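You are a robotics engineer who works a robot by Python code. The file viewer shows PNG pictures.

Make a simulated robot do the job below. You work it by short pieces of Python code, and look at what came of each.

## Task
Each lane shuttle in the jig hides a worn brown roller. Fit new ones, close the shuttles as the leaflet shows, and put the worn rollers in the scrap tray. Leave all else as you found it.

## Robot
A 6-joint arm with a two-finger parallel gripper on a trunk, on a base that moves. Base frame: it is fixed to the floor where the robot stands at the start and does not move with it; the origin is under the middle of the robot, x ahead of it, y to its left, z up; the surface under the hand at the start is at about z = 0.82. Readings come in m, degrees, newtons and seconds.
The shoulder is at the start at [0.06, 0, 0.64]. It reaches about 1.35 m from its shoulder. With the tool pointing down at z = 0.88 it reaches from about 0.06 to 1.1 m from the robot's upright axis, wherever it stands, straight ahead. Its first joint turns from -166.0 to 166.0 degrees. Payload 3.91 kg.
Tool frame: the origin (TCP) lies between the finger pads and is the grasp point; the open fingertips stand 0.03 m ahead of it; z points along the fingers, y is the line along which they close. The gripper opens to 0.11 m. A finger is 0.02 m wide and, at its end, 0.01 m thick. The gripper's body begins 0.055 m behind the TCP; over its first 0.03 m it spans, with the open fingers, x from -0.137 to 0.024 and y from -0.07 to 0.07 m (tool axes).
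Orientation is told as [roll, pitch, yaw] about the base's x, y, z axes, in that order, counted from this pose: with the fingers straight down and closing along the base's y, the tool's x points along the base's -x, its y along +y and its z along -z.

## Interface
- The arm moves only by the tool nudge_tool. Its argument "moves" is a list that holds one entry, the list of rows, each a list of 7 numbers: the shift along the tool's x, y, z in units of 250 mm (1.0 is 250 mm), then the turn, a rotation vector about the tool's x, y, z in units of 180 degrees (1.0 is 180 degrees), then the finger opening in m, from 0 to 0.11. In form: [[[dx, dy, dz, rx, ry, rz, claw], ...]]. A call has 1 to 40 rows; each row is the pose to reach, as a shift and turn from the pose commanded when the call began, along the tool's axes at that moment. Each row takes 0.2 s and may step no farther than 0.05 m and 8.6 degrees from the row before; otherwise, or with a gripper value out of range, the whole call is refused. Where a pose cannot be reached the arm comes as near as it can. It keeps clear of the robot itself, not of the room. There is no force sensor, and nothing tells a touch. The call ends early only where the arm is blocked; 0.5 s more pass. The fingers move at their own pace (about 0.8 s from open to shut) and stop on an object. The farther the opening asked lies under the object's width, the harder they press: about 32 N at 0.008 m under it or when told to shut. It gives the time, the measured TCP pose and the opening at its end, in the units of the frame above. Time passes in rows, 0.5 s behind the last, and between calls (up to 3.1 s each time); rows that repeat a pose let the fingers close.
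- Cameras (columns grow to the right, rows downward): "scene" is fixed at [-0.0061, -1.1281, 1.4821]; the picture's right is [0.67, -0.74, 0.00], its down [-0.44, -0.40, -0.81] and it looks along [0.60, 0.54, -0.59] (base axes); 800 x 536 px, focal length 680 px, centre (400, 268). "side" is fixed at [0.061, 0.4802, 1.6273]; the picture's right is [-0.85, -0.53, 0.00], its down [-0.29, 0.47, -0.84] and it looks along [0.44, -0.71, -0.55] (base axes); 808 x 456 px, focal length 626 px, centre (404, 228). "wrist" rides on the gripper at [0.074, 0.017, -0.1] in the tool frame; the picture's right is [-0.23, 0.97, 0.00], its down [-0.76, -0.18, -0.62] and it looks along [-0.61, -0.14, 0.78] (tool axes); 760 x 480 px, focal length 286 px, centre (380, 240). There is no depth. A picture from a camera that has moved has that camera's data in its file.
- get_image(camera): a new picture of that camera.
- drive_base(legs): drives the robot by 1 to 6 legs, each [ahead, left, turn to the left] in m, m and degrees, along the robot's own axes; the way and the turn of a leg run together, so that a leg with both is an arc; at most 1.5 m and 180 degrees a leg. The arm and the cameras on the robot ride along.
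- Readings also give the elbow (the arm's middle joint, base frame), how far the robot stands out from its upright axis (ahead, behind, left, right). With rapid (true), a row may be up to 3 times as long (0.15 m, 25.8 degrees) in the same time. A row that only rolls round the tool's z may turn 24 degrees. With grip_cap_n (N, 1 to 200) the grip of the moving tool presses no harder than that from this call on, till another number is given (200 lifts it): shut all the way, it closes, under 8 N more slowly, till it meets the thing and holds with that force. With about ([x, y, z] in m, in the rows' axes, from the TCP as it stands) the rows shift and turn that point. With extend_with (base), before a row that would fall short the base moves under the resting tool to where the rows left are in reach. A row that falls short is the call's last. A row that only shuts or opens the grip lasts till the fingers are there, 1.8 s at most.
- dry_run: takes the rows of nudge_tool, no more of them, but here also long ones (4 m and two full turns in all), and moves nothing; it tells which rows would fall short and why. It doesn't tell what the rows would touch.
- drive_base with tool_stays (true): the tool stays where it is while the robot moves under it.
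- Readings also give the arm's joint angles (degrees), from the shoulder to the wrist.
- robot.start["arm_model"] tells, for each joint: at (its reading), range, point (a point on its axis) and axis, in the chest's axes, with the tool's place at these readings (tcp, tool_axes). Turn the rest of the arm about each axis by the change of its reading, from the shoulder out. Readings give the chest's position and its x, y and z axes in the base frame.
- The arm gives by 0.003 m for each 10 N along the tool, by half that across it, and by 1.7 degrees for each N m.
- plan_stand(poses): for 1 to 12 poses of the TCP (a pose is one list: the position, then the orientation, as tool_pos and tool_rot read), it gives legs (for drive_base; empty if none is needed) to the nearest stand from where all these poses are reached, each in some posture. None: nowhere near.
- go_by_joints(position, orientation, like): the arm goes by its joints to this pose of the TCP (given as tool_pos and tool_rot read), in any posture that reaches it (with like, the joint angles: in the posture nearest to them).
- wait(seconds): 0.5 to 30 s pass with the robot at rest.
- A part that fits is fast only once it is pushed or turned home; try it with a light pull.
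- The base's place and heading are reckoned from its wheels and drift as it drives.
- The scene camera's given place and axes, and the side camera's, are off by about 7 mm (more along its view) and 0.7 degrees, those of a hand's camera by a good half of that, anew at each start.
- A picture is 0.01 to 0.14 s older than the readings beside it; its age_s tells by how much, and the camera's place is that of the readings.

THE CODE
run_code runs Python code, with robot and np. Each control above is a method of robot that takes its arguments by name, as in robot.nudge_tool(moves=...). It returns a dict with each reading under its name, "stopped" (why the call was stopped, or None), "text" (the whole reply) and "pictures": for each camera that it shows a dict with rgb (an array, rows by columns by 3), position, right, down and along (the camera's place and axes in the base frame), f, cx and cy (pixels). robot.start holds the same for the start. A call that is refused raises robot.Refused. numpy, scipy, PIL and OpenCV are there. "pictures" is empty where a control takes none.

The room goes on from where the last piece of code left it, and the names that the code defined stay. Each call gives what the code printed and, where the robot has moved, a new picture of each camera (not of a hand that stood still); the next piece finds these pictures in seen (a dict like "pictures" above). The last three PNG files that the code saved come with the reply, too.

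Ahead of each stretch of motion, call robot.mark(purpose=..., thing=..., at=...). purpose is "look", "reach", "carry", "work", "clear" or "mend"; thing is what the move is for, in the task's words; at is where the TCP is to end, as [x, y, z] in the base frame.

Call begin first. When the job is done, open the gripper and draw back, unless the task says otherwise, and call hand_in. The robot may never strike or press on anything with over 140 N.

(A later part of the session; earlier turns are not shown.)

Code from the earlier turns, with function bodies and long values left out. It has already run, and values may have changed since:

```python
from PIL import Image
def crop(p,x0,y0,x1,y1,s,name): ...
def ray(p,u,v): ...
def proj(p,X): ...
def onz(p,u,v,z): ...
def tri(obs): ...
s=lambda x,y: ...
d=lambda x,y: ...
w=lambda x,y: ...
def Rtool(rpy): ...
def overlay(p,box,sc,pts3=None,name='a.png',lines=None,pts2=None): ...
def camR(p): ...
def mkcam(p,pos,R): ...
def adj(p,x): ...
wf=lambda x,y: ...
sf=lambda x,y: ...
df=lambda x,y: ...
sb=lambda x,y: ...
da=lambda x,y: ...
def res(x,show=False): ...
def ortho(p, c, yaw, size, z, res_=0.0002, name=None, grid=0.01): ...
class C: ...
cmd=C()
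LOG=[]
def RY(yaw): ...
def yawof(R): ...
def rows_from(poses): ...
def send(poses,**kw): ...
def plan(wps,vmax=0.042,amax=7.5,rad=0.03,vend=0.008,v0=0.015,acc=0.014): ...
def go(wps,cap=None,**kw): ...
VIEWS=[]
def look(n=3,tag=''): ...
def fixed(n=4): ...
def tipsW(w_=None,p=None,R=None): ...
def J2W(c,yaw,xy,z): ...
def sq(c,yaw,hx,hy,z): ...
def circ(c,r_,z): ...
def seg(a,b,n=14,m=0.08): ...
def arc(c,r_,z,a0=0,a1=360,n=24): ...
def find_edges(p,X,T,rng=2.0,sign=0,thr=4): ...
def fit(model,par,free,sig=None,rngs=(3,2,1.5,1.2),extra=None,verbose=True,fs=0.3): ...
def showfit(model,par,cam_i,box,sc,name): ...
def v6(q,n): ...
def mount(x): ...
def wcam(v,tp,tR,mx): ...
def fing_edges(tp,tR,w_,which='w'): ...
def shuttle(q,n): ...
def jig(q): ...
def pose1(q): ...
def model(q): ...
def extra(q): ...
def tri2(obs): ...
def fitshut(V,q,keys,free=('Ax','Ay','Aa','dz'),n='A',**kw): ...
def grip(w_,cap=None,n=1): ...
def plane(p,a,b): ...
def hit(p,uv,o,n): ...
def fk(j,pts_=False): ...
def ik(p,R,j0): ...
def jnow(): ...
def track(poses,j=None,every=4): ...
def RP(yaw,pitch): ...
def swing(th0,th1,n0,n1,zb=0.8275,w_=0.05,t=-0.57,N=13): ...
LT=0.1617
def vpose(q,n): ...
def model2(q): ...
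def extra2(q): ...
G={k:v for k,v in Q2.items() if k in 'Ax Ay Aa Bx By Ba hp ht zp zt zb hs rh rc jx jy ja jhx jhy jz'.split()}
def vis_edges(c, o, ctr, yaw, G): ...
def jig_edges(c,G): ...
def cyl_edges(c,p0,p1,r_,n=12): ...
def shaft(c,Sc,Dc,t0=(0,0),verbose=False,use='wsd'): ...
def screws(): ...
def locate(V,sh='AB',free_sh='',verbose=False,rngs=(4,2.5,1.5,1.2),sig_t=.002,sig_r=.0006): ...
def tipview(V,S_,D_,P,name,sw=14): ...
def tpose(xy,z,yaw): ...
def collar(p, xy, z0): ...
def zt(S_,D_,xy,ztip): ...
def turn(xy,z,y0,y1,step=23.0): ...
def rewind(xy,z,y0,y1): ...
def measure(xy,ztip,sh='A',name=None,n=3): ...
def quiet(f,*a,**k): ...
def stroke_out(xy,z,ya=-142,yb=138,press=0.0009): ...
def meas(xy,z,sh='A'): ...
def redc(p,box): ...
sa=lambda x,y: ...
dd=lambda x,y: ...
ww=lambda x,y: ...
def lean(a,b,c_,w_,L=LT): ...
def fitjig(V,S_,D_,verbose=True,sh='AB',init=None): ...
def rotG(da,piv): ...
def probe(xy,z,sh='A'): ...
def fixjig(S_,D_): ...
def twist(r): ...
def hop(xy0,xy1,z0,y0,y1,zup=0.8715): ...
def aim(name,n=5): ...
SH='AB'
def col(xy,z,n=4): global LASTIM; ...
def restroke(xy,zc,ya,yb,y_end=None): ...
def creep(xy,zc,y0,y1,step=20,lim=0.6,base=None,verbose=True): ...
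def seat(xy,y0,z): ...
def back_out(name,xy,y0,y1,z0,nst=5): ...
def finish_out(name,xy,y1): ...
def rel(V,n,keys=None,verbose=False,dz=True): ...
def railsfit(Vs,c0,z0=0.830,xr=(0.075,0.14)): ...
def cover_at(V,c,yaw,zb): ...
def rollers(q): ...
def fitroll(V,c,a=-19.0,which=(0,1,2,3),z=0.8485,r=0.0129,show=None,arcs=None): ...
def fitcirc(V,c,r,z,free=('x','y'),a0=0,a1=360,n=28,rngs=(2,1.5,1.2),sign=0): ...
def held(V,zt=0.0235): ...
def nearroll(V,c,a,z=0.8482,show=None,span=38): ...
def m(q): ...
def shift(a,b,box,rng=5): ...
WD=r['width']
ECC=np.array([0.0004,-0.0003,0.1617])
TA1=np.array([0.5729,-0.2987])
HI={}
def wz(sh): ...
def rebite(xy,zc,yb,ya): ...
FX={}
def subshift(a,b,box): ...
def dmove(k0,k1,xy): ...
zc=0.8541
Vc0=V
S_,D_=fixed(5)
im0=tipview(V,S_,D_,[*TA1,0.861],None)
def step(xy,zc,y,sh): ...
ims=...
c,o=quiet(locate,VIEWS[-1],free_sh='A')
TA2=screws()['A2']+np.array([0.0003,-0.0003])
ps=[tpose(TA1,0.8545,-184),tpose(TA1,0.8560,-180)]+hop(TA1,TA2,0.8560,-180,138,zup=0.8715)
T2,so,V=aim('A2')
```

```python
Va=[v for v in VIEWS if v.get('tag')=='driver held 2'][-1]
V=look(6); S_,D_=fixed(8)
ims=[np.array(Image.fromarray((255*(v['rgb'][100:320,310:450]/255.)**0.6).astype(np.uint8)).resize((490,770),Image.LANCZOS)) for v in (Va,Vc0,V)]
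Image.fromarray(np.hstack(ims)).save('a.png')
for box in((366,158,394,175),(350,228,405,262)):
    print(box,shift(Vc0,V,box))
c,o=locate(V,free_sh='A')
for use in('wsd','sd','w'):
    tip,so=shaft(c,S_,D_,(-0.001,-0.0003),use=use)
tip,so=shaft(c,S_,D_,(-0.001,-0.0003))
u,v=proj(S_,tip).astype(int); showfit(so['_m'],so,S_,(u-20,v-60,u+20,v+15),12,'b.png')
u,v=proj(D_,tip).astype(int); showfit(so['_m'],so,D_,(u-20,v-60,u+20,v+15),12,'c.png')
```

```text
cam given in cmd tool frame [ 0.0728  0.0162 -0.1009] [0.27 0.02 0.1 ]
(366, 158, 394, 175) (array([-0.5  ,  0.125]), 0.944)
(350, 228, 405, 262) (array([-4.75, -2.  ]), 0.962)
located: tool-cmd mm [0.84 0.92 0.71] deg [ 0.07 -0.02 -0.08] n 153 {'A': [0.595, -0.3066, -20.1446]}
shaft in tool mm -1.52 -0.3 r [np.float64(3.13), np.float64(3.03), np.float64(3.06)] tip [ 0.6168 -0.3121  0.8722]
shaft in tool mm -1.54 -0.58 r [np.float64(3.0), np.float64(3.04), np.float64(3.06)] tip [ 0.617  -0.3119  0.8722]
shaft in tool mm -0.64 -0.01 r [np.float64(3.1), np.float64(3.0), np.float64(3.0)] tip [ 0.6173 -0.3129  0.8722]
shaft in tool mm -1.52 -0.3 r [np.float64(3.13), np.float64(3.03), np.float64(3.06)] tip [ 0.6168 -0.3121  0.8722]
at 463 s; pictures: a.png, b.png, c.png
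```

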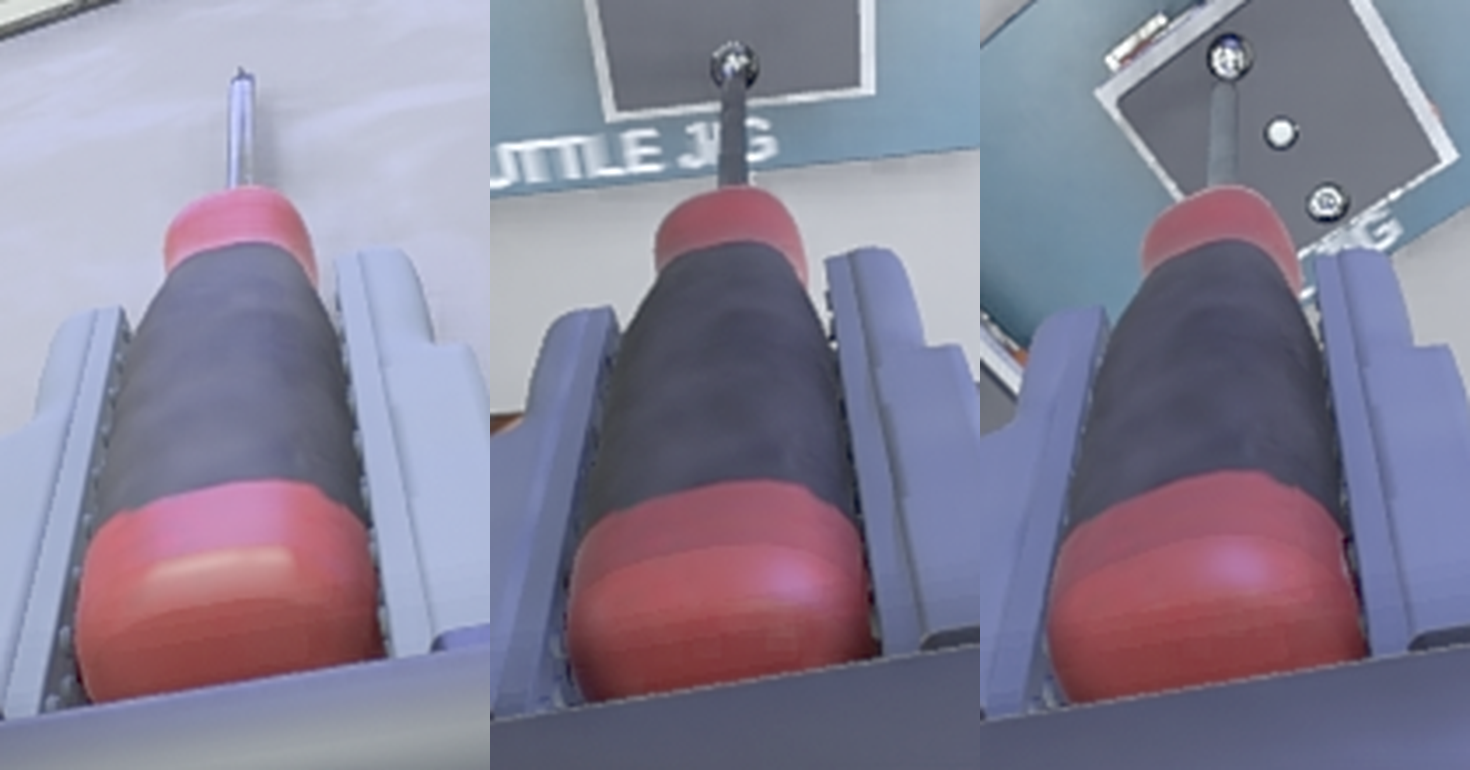

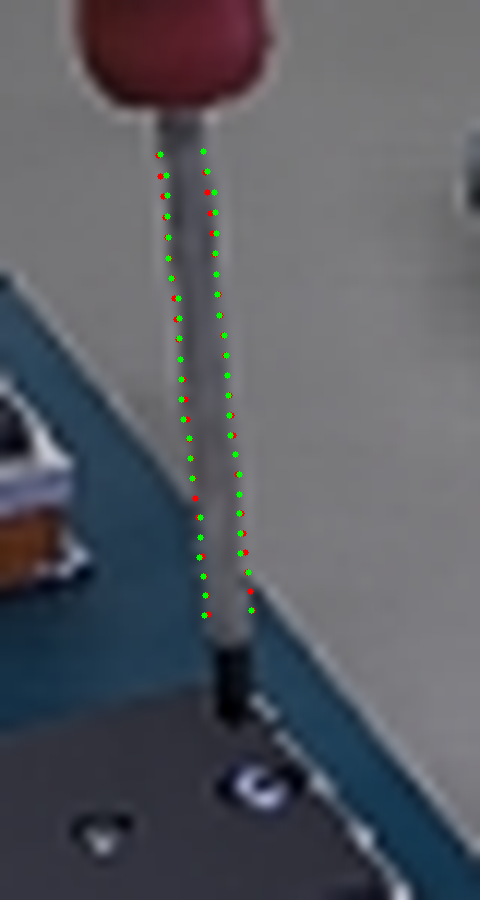

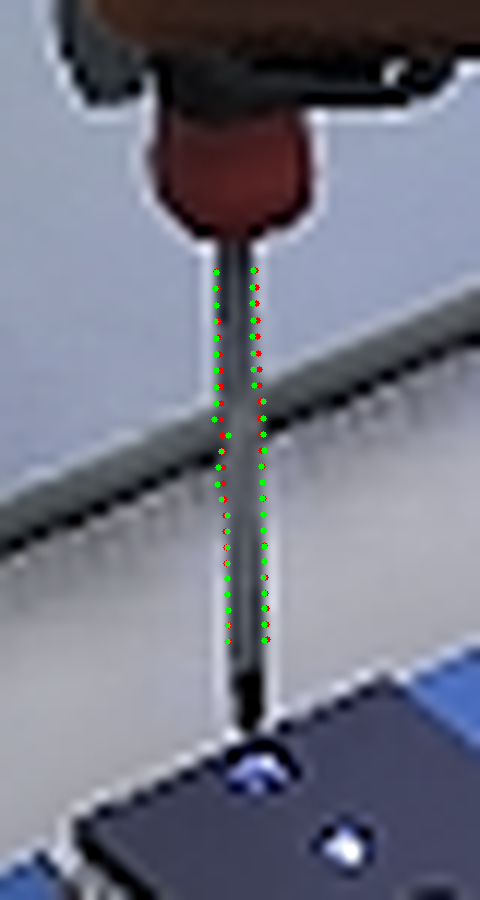

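```python
def shaft2(c,Sc,Dc,t0=(0,0)):
    tp,tR=c['ap'],c['aR']
    for p_ in(Sc,Dc): find_edges(p_,*seg([.6,-.3,.8],[.6,-.2,.8]))
    def m(q):
        P=lambda z: tp+tR@np.array([q['x']+q['sx']*(z-LT),q['y']+q['sy']*(z-LT),z])
        return cyl_edges(c,P(0.105),P(0.14),q['rw'])+cyl_edges(Sc,P(0.068),P(0.147),q['rs'],30)+cyl_edges(Dc,P(0.068),P(0.147),q['rd'],30)
    o=fit(m,dict(x=t0[0],y=t0[1],sx=0.,sy=0.,rw=.003,rs=.003,rd=.003),['x','y','sx','sy','rw','rs','rd'],sig=dict(x=.005,y=.005,sx=.01,sy=.003,rw=.0005,rs=.0005,rd=.0005),rngs=(1.8,1.4,1.0),verbose=False); o['_m']=m
    tip=tp+tR@np.array([o['x'],o['y'],LT]); print('tip in tool mm',round(o['x']*1e3,2),round(o['y']*1e3,2),'lean deg',np.degrees([o['sx'],o['sy']]).round(2),'tip',tip)
    return tip,o
tip,so=shaft2(c,S_,D_,(-0.001,-0.0003))
G.update({k:o[k] for k in('Ax','Ay','Aa')}); s=screws()['A2']; print(s,(tip[:2]-s)*1e3)
# direct check in the hand camera: where the screw head is, and where the tip is
ortho(c,s,-19.6,(0.03,0.03),0.8615,0.00004,'a.png',grid=0.005)
overlay(c,(360,100,400,150),20,np.array([tip,np.r_[s,0.8615],tip+[0,0,0.005]]),'b.png')
```

```text
tip in tool mm -2.04 -0.24 lean deg [-0.53  0.16] tip [ 0.6164 -0.3118  0.8722]
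[ 0.6171 -0.3148] [-0.7562  2.9256]
at 463 s; pictures: a.png, b.png
```

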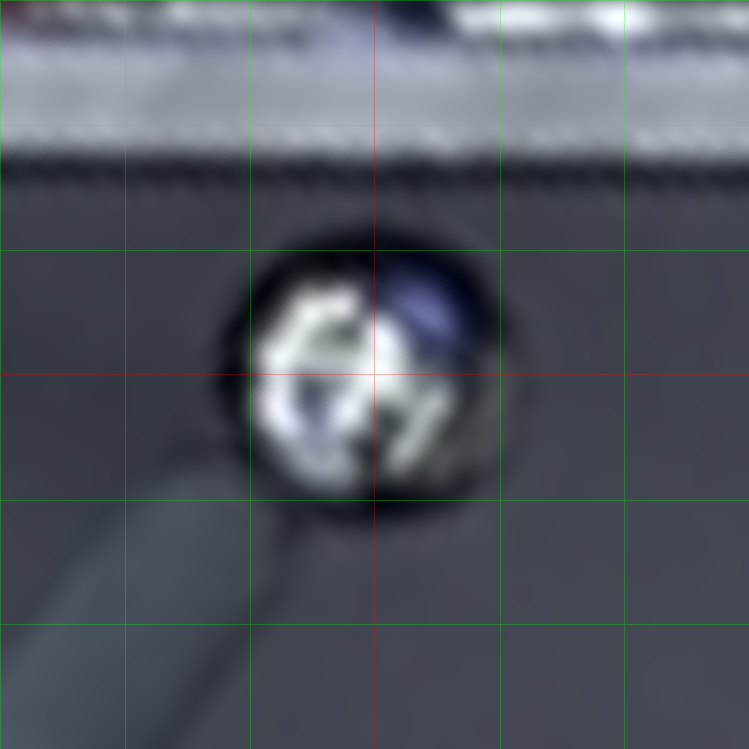

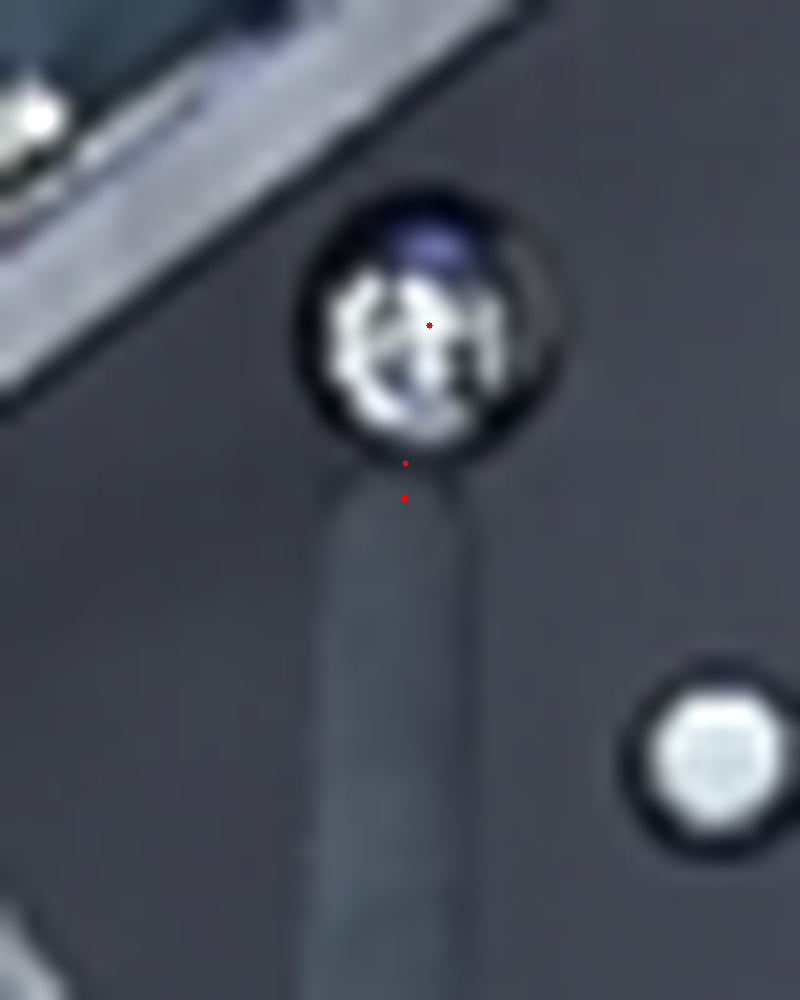

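```python
WD=0.0291
ECC=np.array([-0.0016,-0.0003,0.1617])
now=(cmd.p+cmd.R@ECC)[:2]; TA2=now+np.array([0.0005,-0.0027])+np.array([0.0001,0.0003]); print(now,TA2)
r=quiet(send,[tpose(TA2,0.868,138),tpose(TA2,0.8645,138),tpose(TA2,0.861,138),tpose(TA2,0.8583,138)])
z0,ok=col(TA2,0.859,6); HI['A2']=[z0]; im0=LASTIM
c,o=locate(VIEWS[-1],free_sh='A'); print((c['ap']+c['aR']@ECC), 'readz',(r['tool_pos'][2]-cmd.p[2])*1e3)
Image.fromarray(im0).save('a.png')
```

```text
[ 0.6159 -0.3132] [ 0.6165 -0.3156]
t 463.7 yaw 138 twist -0.1 collar 0.86050 cmd 0.8583 jig -19.61 w 0.0291 None
located: tool-cmd mm [0.47 1.04 2.82] deg [ 0.13 -0.04 -0.26] n 150 {'A': [0.595, -0.3065, -20.2623]}
[ 0.617  -0.3142  0.8611] readz 3.4000000000000696
at 466 s; pictures: scene, wrist, side, a.png
```

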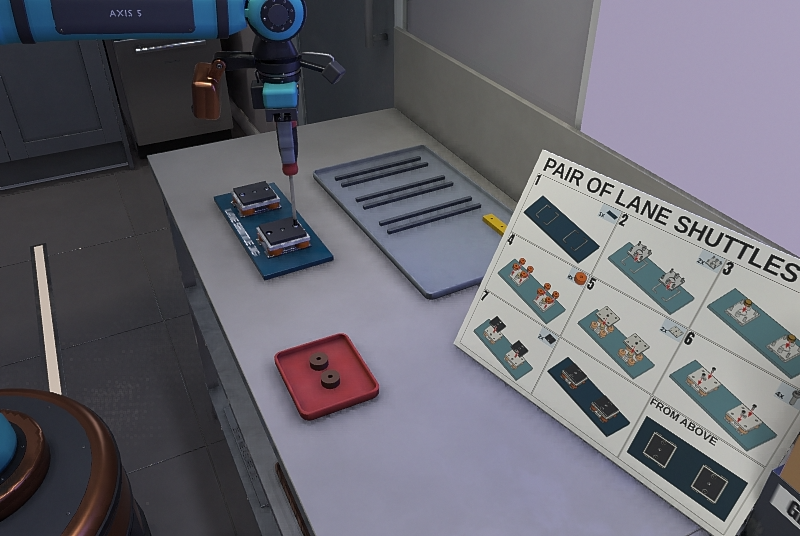

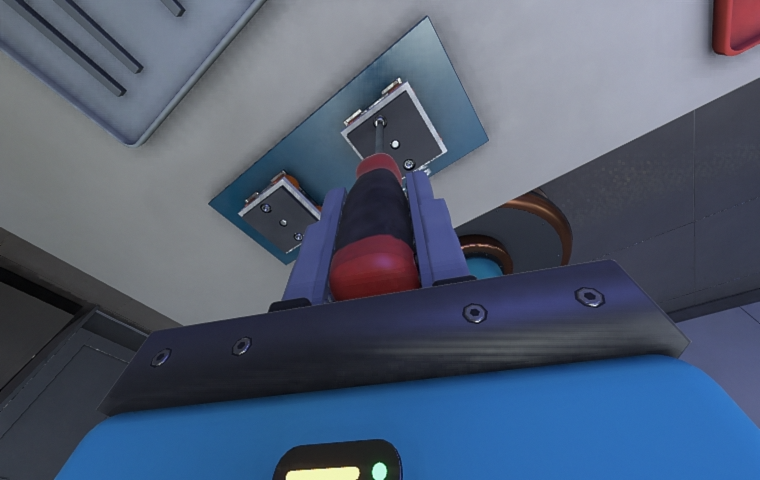

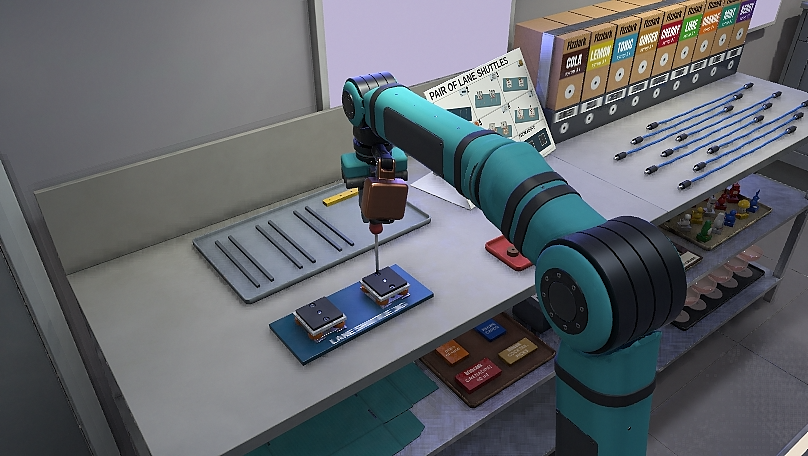

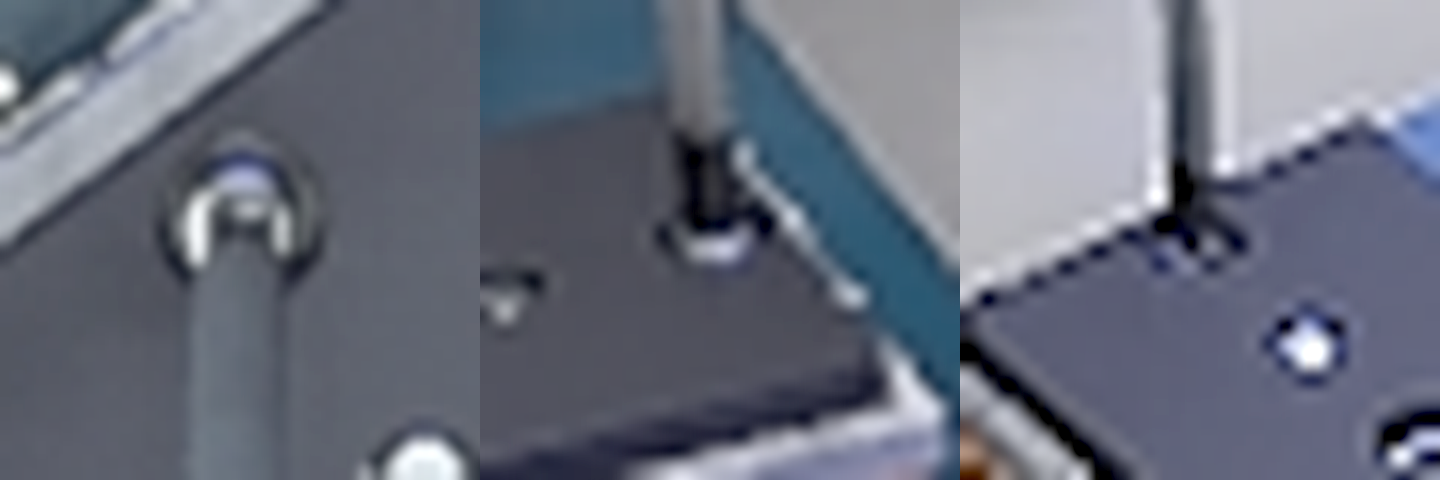

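```python
y,ok=creep(TA2,0.8585,138,69,step=23)
z1,ok2=col(TA2,0.859,4); im0=LASTIM
if ok and ok2:
    try:
        r=quiet(send,turn(TA2,0.8583,69,-198))
        z1,ok=col(TA2,0.8585,6); HI['A2'].append(z1); FX['A2_1']=fixed(6)
        c,o=locate(VIEWS[-1],free_sh='A'); tip,so=shaft2(c,*FX['A2_1'],ECC[:2]); print('readz',(r['tool_pos'][2]-cmd.p[2])*1e3)
    except robot.Refused as e: print(e)
Image.fromarray(np.vstack([im0,LASTIM])).save('a.png')
```

```text
[(115, np.float64(0.2)), (92, np.float64(0.1)), (69, np.float64(-0.3))]
t 471.1 yaw 69 twist -0.3 collar 0.85875 cmd 0.8585 jig -19.61 w 0.0291 None
t 475.5 yaw 162 twist -0.1 collar 0.85910 cmd 0.8583 jig -19.63 w 0.0291 None
located: tool-cmd mm [0.71 1.21 0.73] deg [0.1  0.12 0.08] n 192 {'A': [0.595, -0.3063, -20.0712]}
tip in tool mm -1.43 0.06 lean deg [-0.56  0.37] tip [ 0.6169 -0.3145  0.859 ]
readz 0.5999999999999339
at 479 s; pictures: scene, wrist, side, a.png
```

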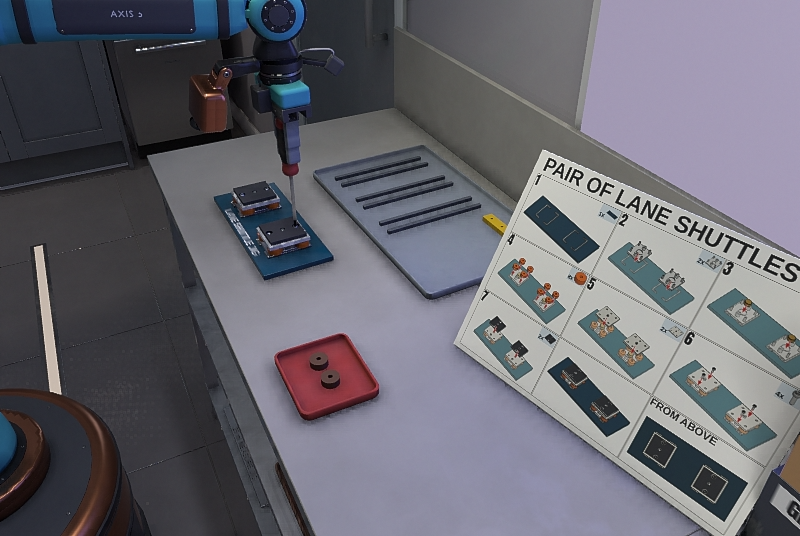

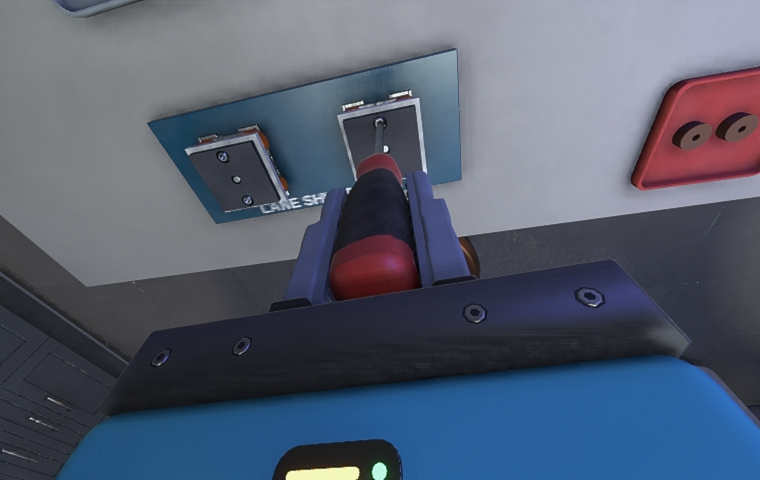

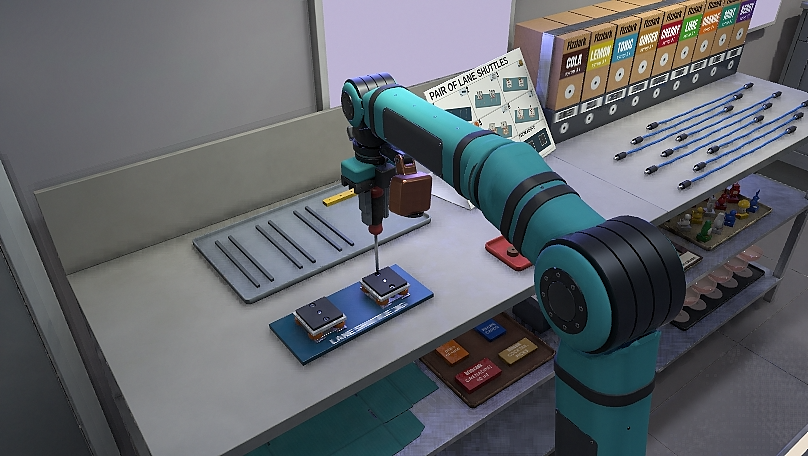

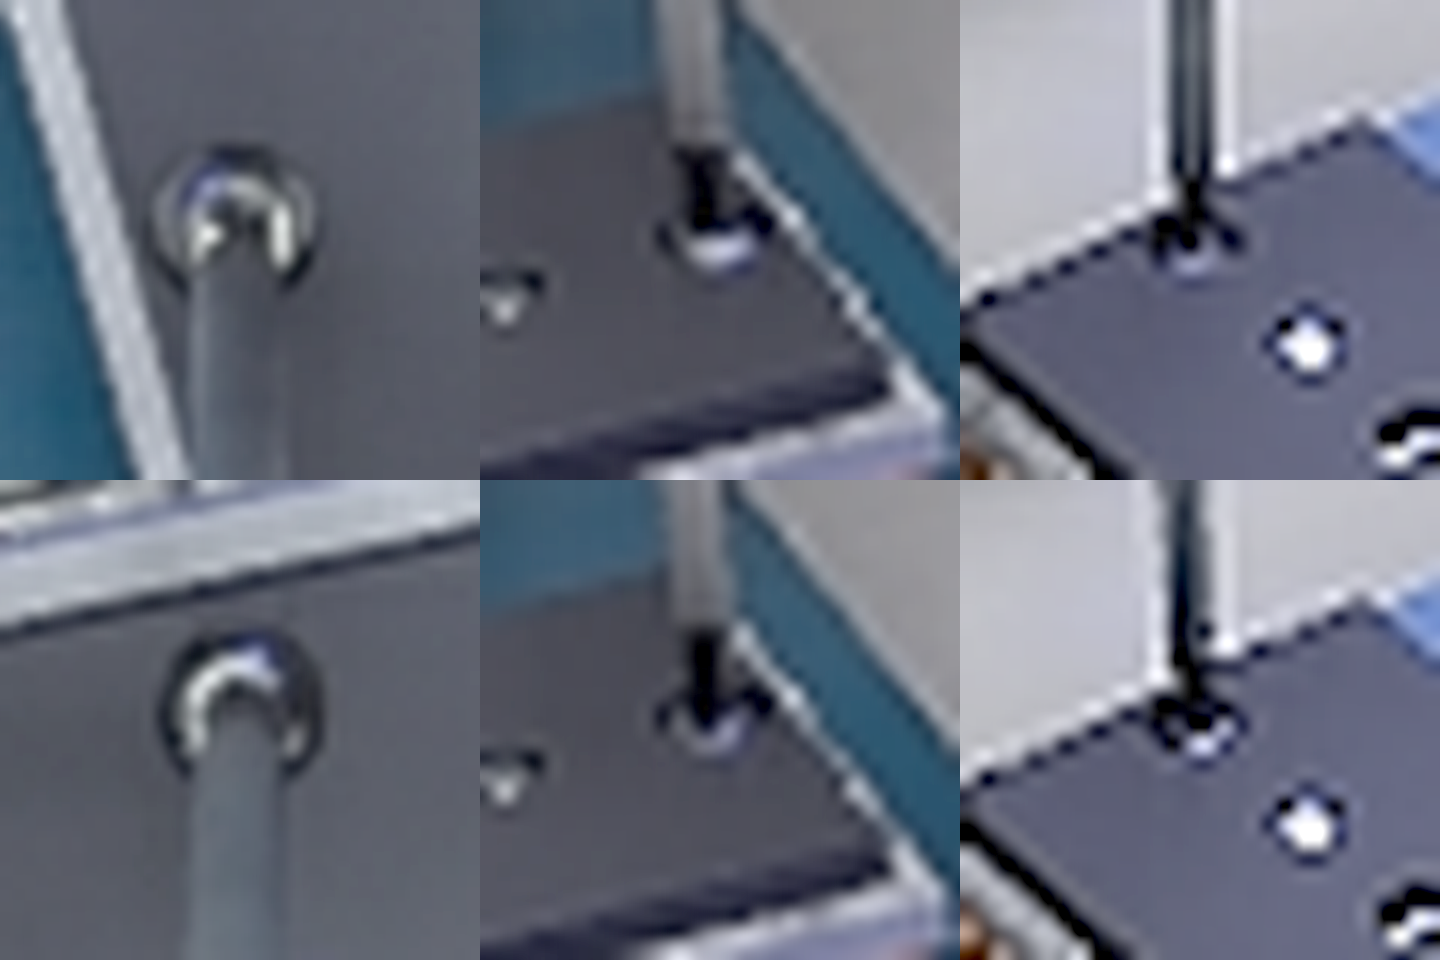

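```python
def stroke(name,xy,zc,ya,yb,k,y_end=None):
    r=quiet(send,restroke(xy,zc,ya,yb,y_end))
    z,ok=col(xy,0.8575,4); HI[name].append(z); FX[f'{name}_{k}']=fixed(6)
    c,o=quiet(locate,VIEWS[-1],free_sh=name[0]); zw=(c['ap']+c['aR']@ECC)[2]
    print('   wrist z %.5f tool-cmd'%zw,(v6(o,'t')[:3]*1e3).round(2),'cam twist %.2f'%np.degrees(o['t5']),'shuttle %.2f'%o[name[0]+'a'],'readz %.1f'%((r['tool_pos'][2]-cmd.p[2])*1e3))
    if y_end is None and f'{name}_{k-1}' in FX: dmove(f'{name}_{k-1}',f'{name}_{k}',xy)
    return zw,ok
zw,ok=stroke('A2',TA2,0.8560,138,-198,2); im0=LASTIM
if ok: zw,ok=stroke('A2',TA2,0.8553,138,-198,3)
Image.fromarray(np.vstack([im0,LASTIM])).save('a.png')
```

```text
t 489.9 yaw 162 twist -0.1 collar 0.85835 cmd 0.8560 jig -19.63 w 0.0291 None
   wrist z 0.85840 tool-cmd [0.52 1.42 2.4 ] cam twist -0.13 shuttle -19.89 readz 3.5
handle moved mm [-0.1  -0.07 -0.39] res px [ 0.065 -0.104  0.076  0.12 ]
t 503.9 yaw 162 twist -0.0 collar 0.85785 cmd 0.8553 jig -19.62 w 0.0291 None
   wrist z 0.85791 tool-cmd [0.56 1.33 2.61] cam twist -0.02 shuttle -19.83 readz 2.6
handle moved mm [ 0.1  -0.21 -0.29] res px [ 0.011 -0.018  0.013  0.021]
at 507 s; pictures: scene, wrist, side, a.png
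```

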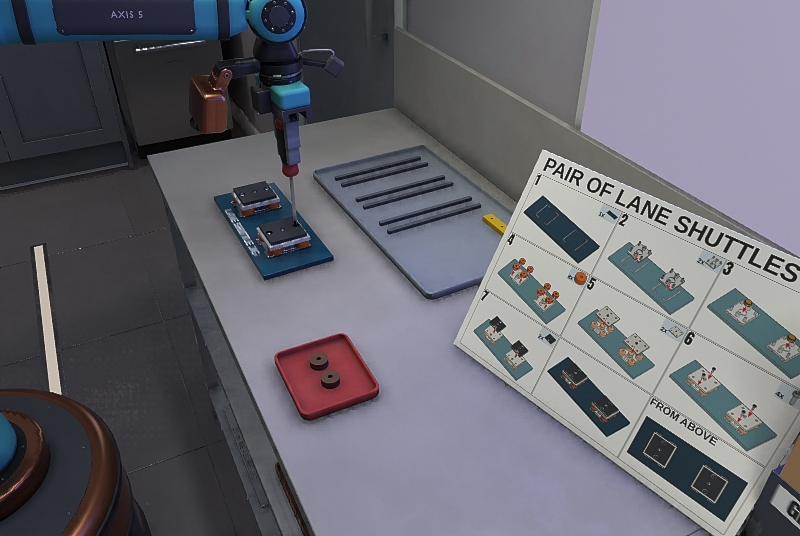

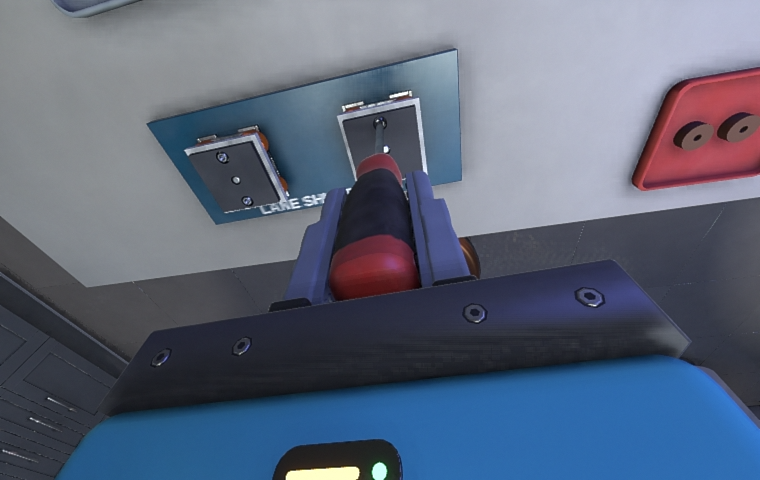

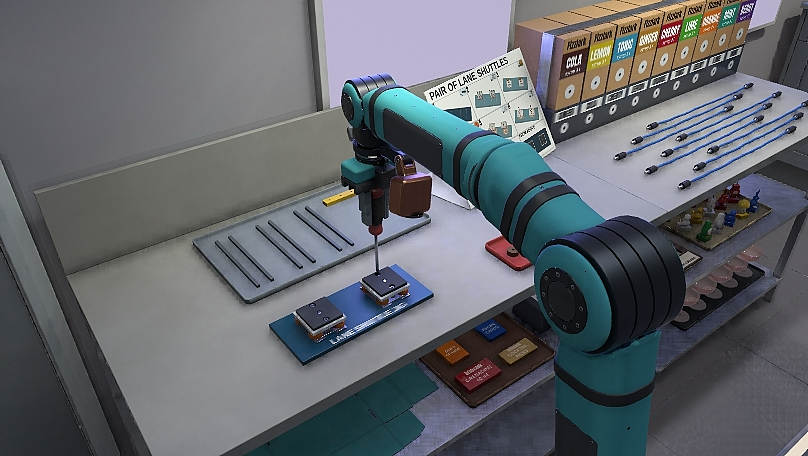

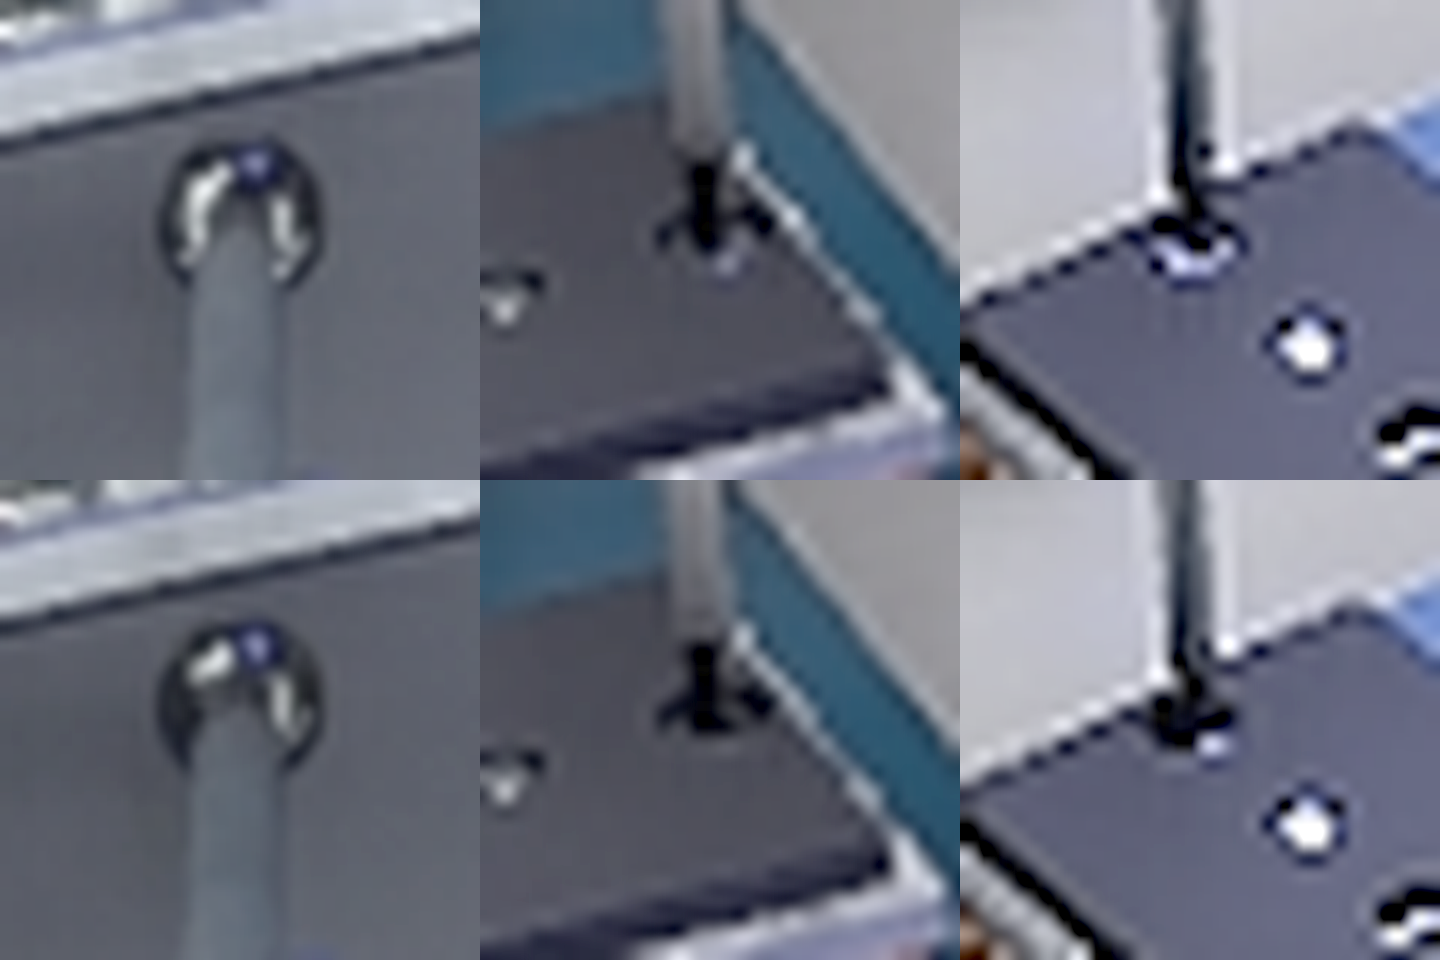

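```python
def stroke(name,xy,zc,ya,yb,y_end=None):
    r=quiet(send,restroke(xy,zc,ya,yb,y_end))
    z,ok=col(xy,0.857,4); HI[name].append(z)
    c,o=quiet(locate,VIEWS[-1],free_sh=name[0]); zw=(c['ap']+c['aR']@ECC)[2]
    print('   wrist z %.5f tool-cmd'%zw,(v6(o,'t')[:3]*1e3).round(2),'cam twist %.2f'%np.degrees(o['t5']),'shuttle %.2f'%o[name[0]+'a'],'readz %.1f'%((r['tool_pos'][2]-cmd.p[2])*1e3))
    return zw,ok
zw,ok=stroke('A2',TA2,0.8548,82,-198); im0=LASTIM
if ok and zw>0.8570: zw,ok=stroke('A2',TA2,0.8543,82,-198)
Image.fromarray(np.vstack([im0,LASTIM])).save('a.png')
```

```text
t 517.0 yaw 162 twist 0.1 collar 0.85745 cmd 0.8548 jig -19.62 w 0.0291 None
   wrist z 0.85754 tool-cmd [0.56 0.87 2.74] cam twist -0.06 shuttle -19.76 readz 3.5
t 525.9 yaw 162 twist 0.3 collar 0.85690 cmd 0.8543 jig -19.62 w 0.0291 None
   wrist z 0.85696 tool-cmd [0.39 1.35 2.66] cam twist 0.11 shuttle -19.86 readz 3.3
at 526 s; pictures: scene, wrist, side, a.png
```

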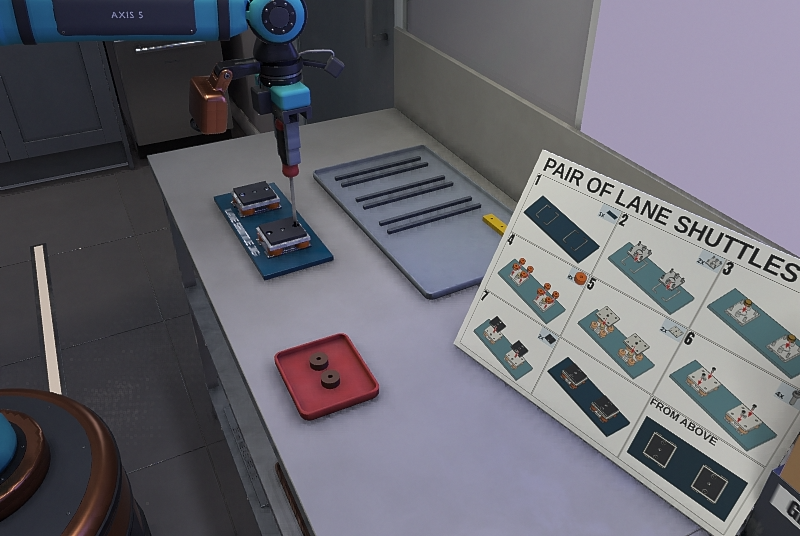

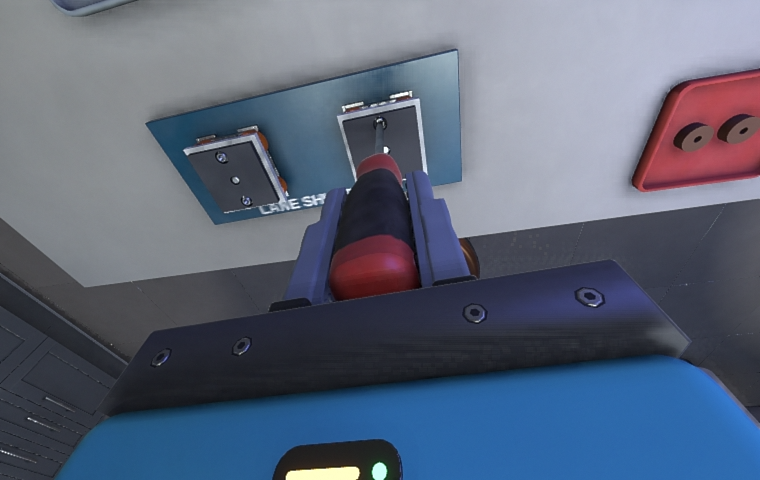

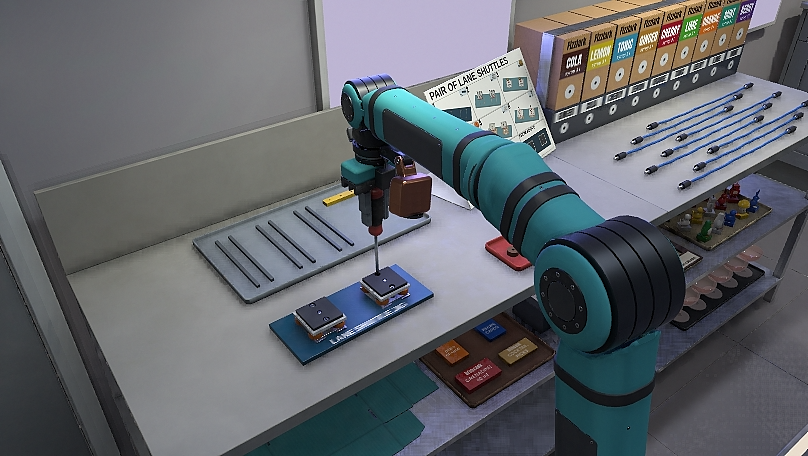

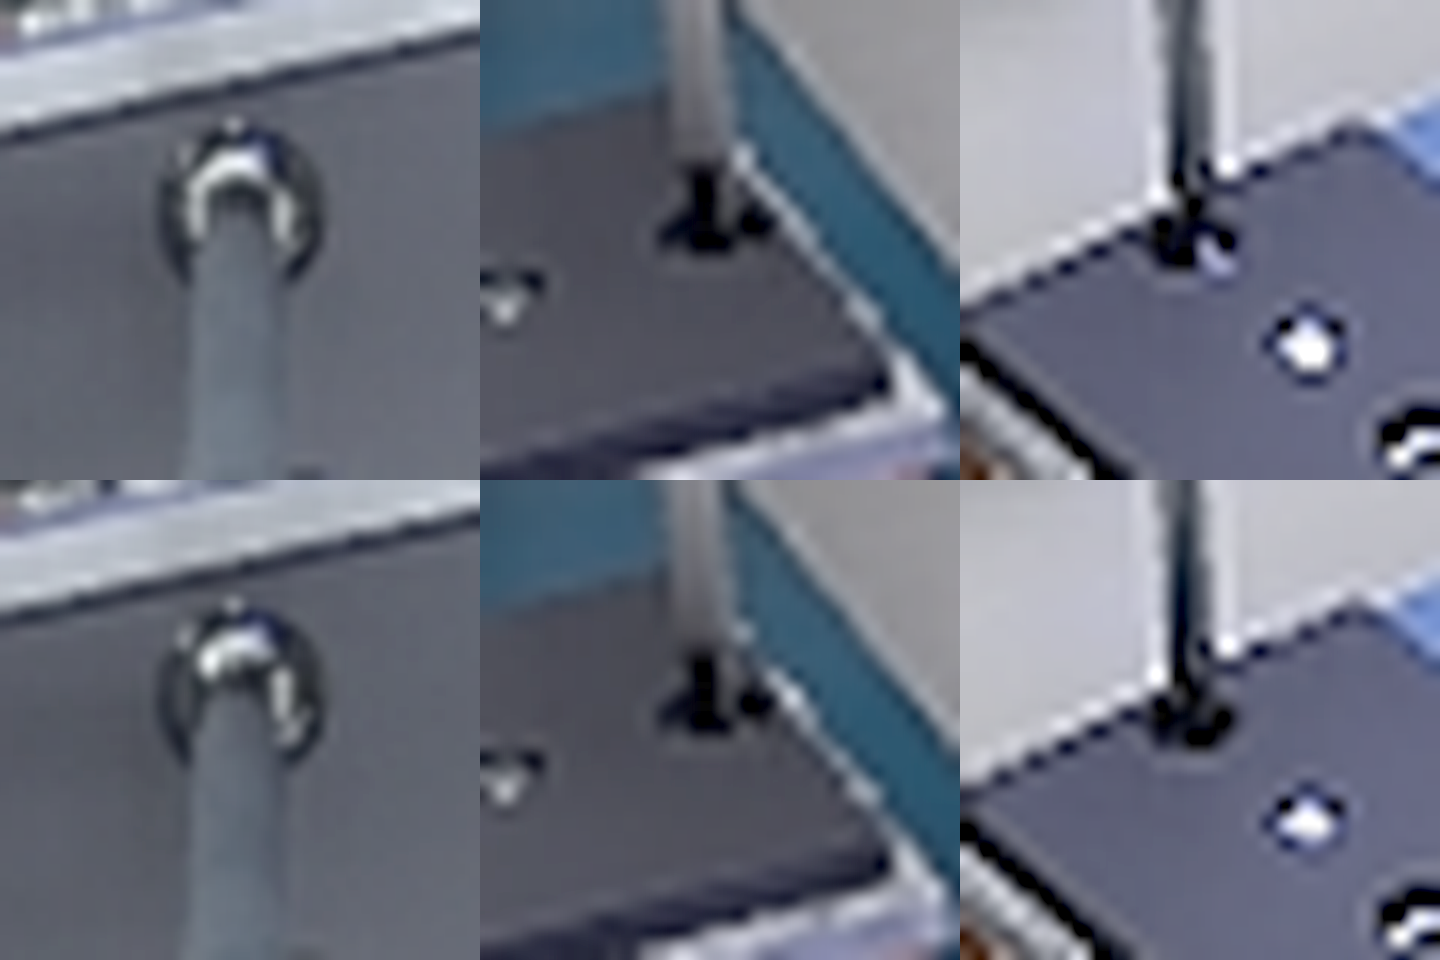

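```python
def to_stop(name,xy,zc,y,yb,snug=False):
    out=[]; n=0
    while y>yb+0.5:
        y=max(y-(10 if snug else 20),yb)
        r=quiet(send,[tpose(xy,zc,y)]); tw=twist(r); out.append((round(y),round(float(tw),1)))
        snug=snug or tw>0.35
        if tw>0.85 or r['stopped'] or abs(r['width']-WD)>0.0004: print('stop',out,r['width']); return y,True,snug
    print('no stop yet',out); return y,False,snug
zc=0.8532
r=quiet(send,restroke(TA2,zc,82,-198,-58)); print(twist(r))
y,home,snug=to_stop('A2',TA2,zc,-58,-198,twist(r)>0.35)
step(TA2,zc,None,'A')
```

```text
0.4000000000000057
stop [(-68, 0.3), (-78, 0.5), (-88, 0.2), (-98, 0.4), (-108, 0.6), (-118, 0.6), (-128, 0.4), (-138, 0.2), (-148, 0.4), (-158, 0.6), (-168, 0.4), (-178, 0.5), (-188, 2.1)] 0.0289
yaw 172 read twist 2.1 cam twist 1.79 z 0.85703 collar 0.85660 readz 4.4 shuttle -21.37 jig -19.60 w 0.0289
at 541 s; pictures: scene, wrist, side
```

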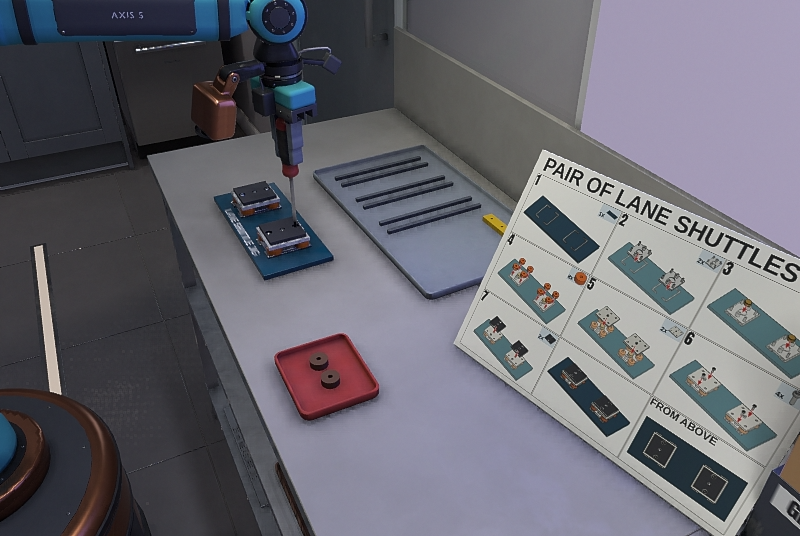

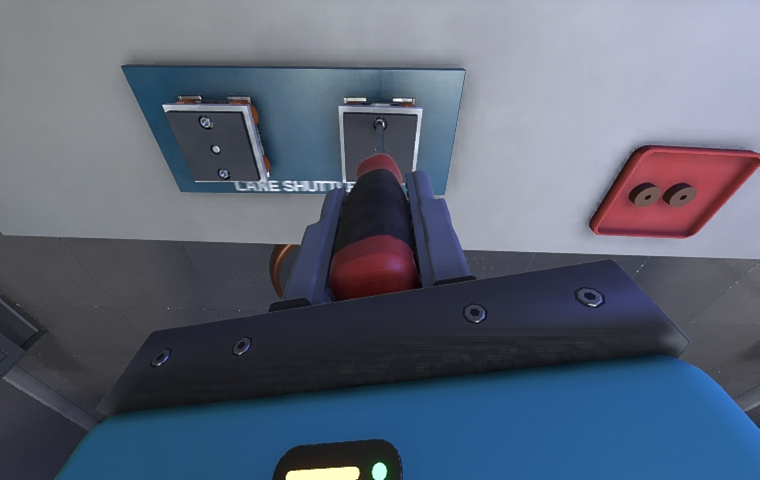

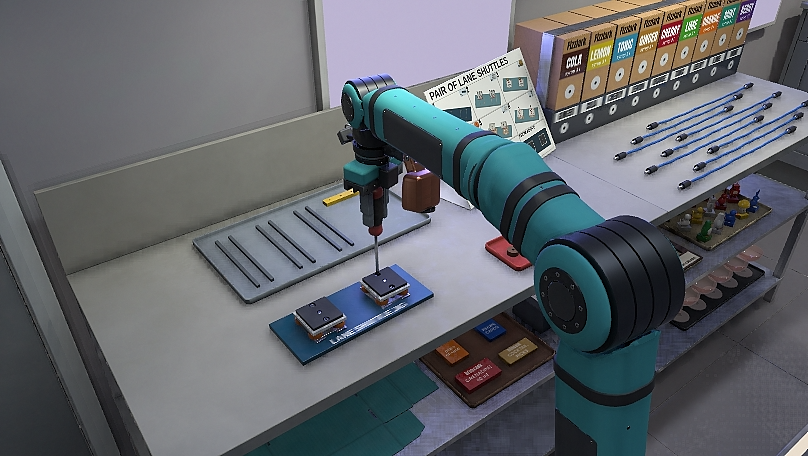

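```python
TB2=screws()['B2']+np.array([0.0,-0.0005]); print(TB2)
robot.mark(purpose='work',thing='rear screw of the left shuttle, screw home',at=[*TB2,0.856+LT])
ps=[tpose(TA2,0.8537,-182),tpose(TA2,0.8555,-179)]+hop(TA2,TB2,0.8560,-179,152,zup=0.8715)
track(ps,every=8)
r=send(ps)
def aim2(name,n=6):
    V=quiet(look,n); S_,D_=fixed(n); o=fitjig(V,S_,D_,verbose=False,sh=SH); G.update({m+k:o[m+k] for m in SH+'j' for k in 'xya'})
    c,o2=locate(V,sh=SH,free_sh=name[0]); tip,so=shaft2(c,S_,D_,ECC[:2]); tip1,so1=shaft(c,S_,D_,ECC[:2]); s=screws()[name]
    tip=(tip+tip1)/2
    now=(cmd.p+cmd.R@ECC)[:2]; print(name,'screw',s,'tip-screw mm',((tip[:2]-s)*1e3).round(2),'tip-cmd',((tip[:2]-now)*1e3).round(2),'collar',zt(S_,D_,tip[:2],tip[2])-[0.0983,0.0970],'cmd z',(cmd.p+cmd.R@ECC)[2].round(4))
    tipview(V,S_,D_,[*s,0.864],'a.png'); ortho(c,s,-19.6,(0.03,0.03),0.8615,0.00005,'b.png',grid=0.005)
    return now+s-tip[:2]
T=aim2('B2'); print(T,r['width'],{k:round(float(G[k]),4) for k in G if k[0] in 'ABj'})
```

```text
[ 0.6672 -0.1749]
0 [ 0.618 -0.316  1.015] [ 30.   4.  91.   0.  84. 152.] dj 4 
8 [ 0.665 -0.183  1.034] [ 17.   4.  90.   0.  86. 120.] dj 6 
16 [ 0.666 -0.175  1.033] [ 16.   3.  90.   0.  86. -38.] dj 22 
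22 [ 0.669 -0.176  1.033] [  16.    4.   90.    0.   86. -168.] dj 22 
t 546.4 cmd [ 0.6685 -0.1759  1.0332] [  0.   0. 152.] err mm [ 1.1  1.2 -1.2] rot [-0.1, -0.1, 151.9] w 0.0288 stopped None
located: tool-cmd mm [ 0.16 -0.22 -0.97] deg [ 0.03  0.21 -0.03] n 178 {'B': [0.6446, -0.1664, -19.509]}
tip in tool mm -1.44 -0.72 lean deg [-0.49 -0.12] tip [ 0.6671 -0.1747  0.8705]
shaft in tool mm -0.98 -0.59 r [np.float64(2.73), np.float64(2.94), np.float64(2.96)] tip [ 0.6675 -0.175   0.8705]
B2 screw [ 0.6672 -0.1744] tip-screw mm [ 0.17 -0.46] tip-cmd [ 0.07 -0.01] collar [0.871  0.8711] cmd z 0.8715
[ 0.6671 -0.1744] 0.0288 {'Ax': 0.5944, 'Ay': -0.3067, 'Aa': -22.0342, 'Bx': 0.6449, 'By': -0.1665, 'Ba': -19.5933, 'jx': 0.6196, 'jy': -0.2356, 'ja': -19.5708, 'jhx': 0.0609, 'jhy': 0.148, 'jz': 0.8315}
at 546 s; pictures: scene, wrist, side, a.png, b.png
```

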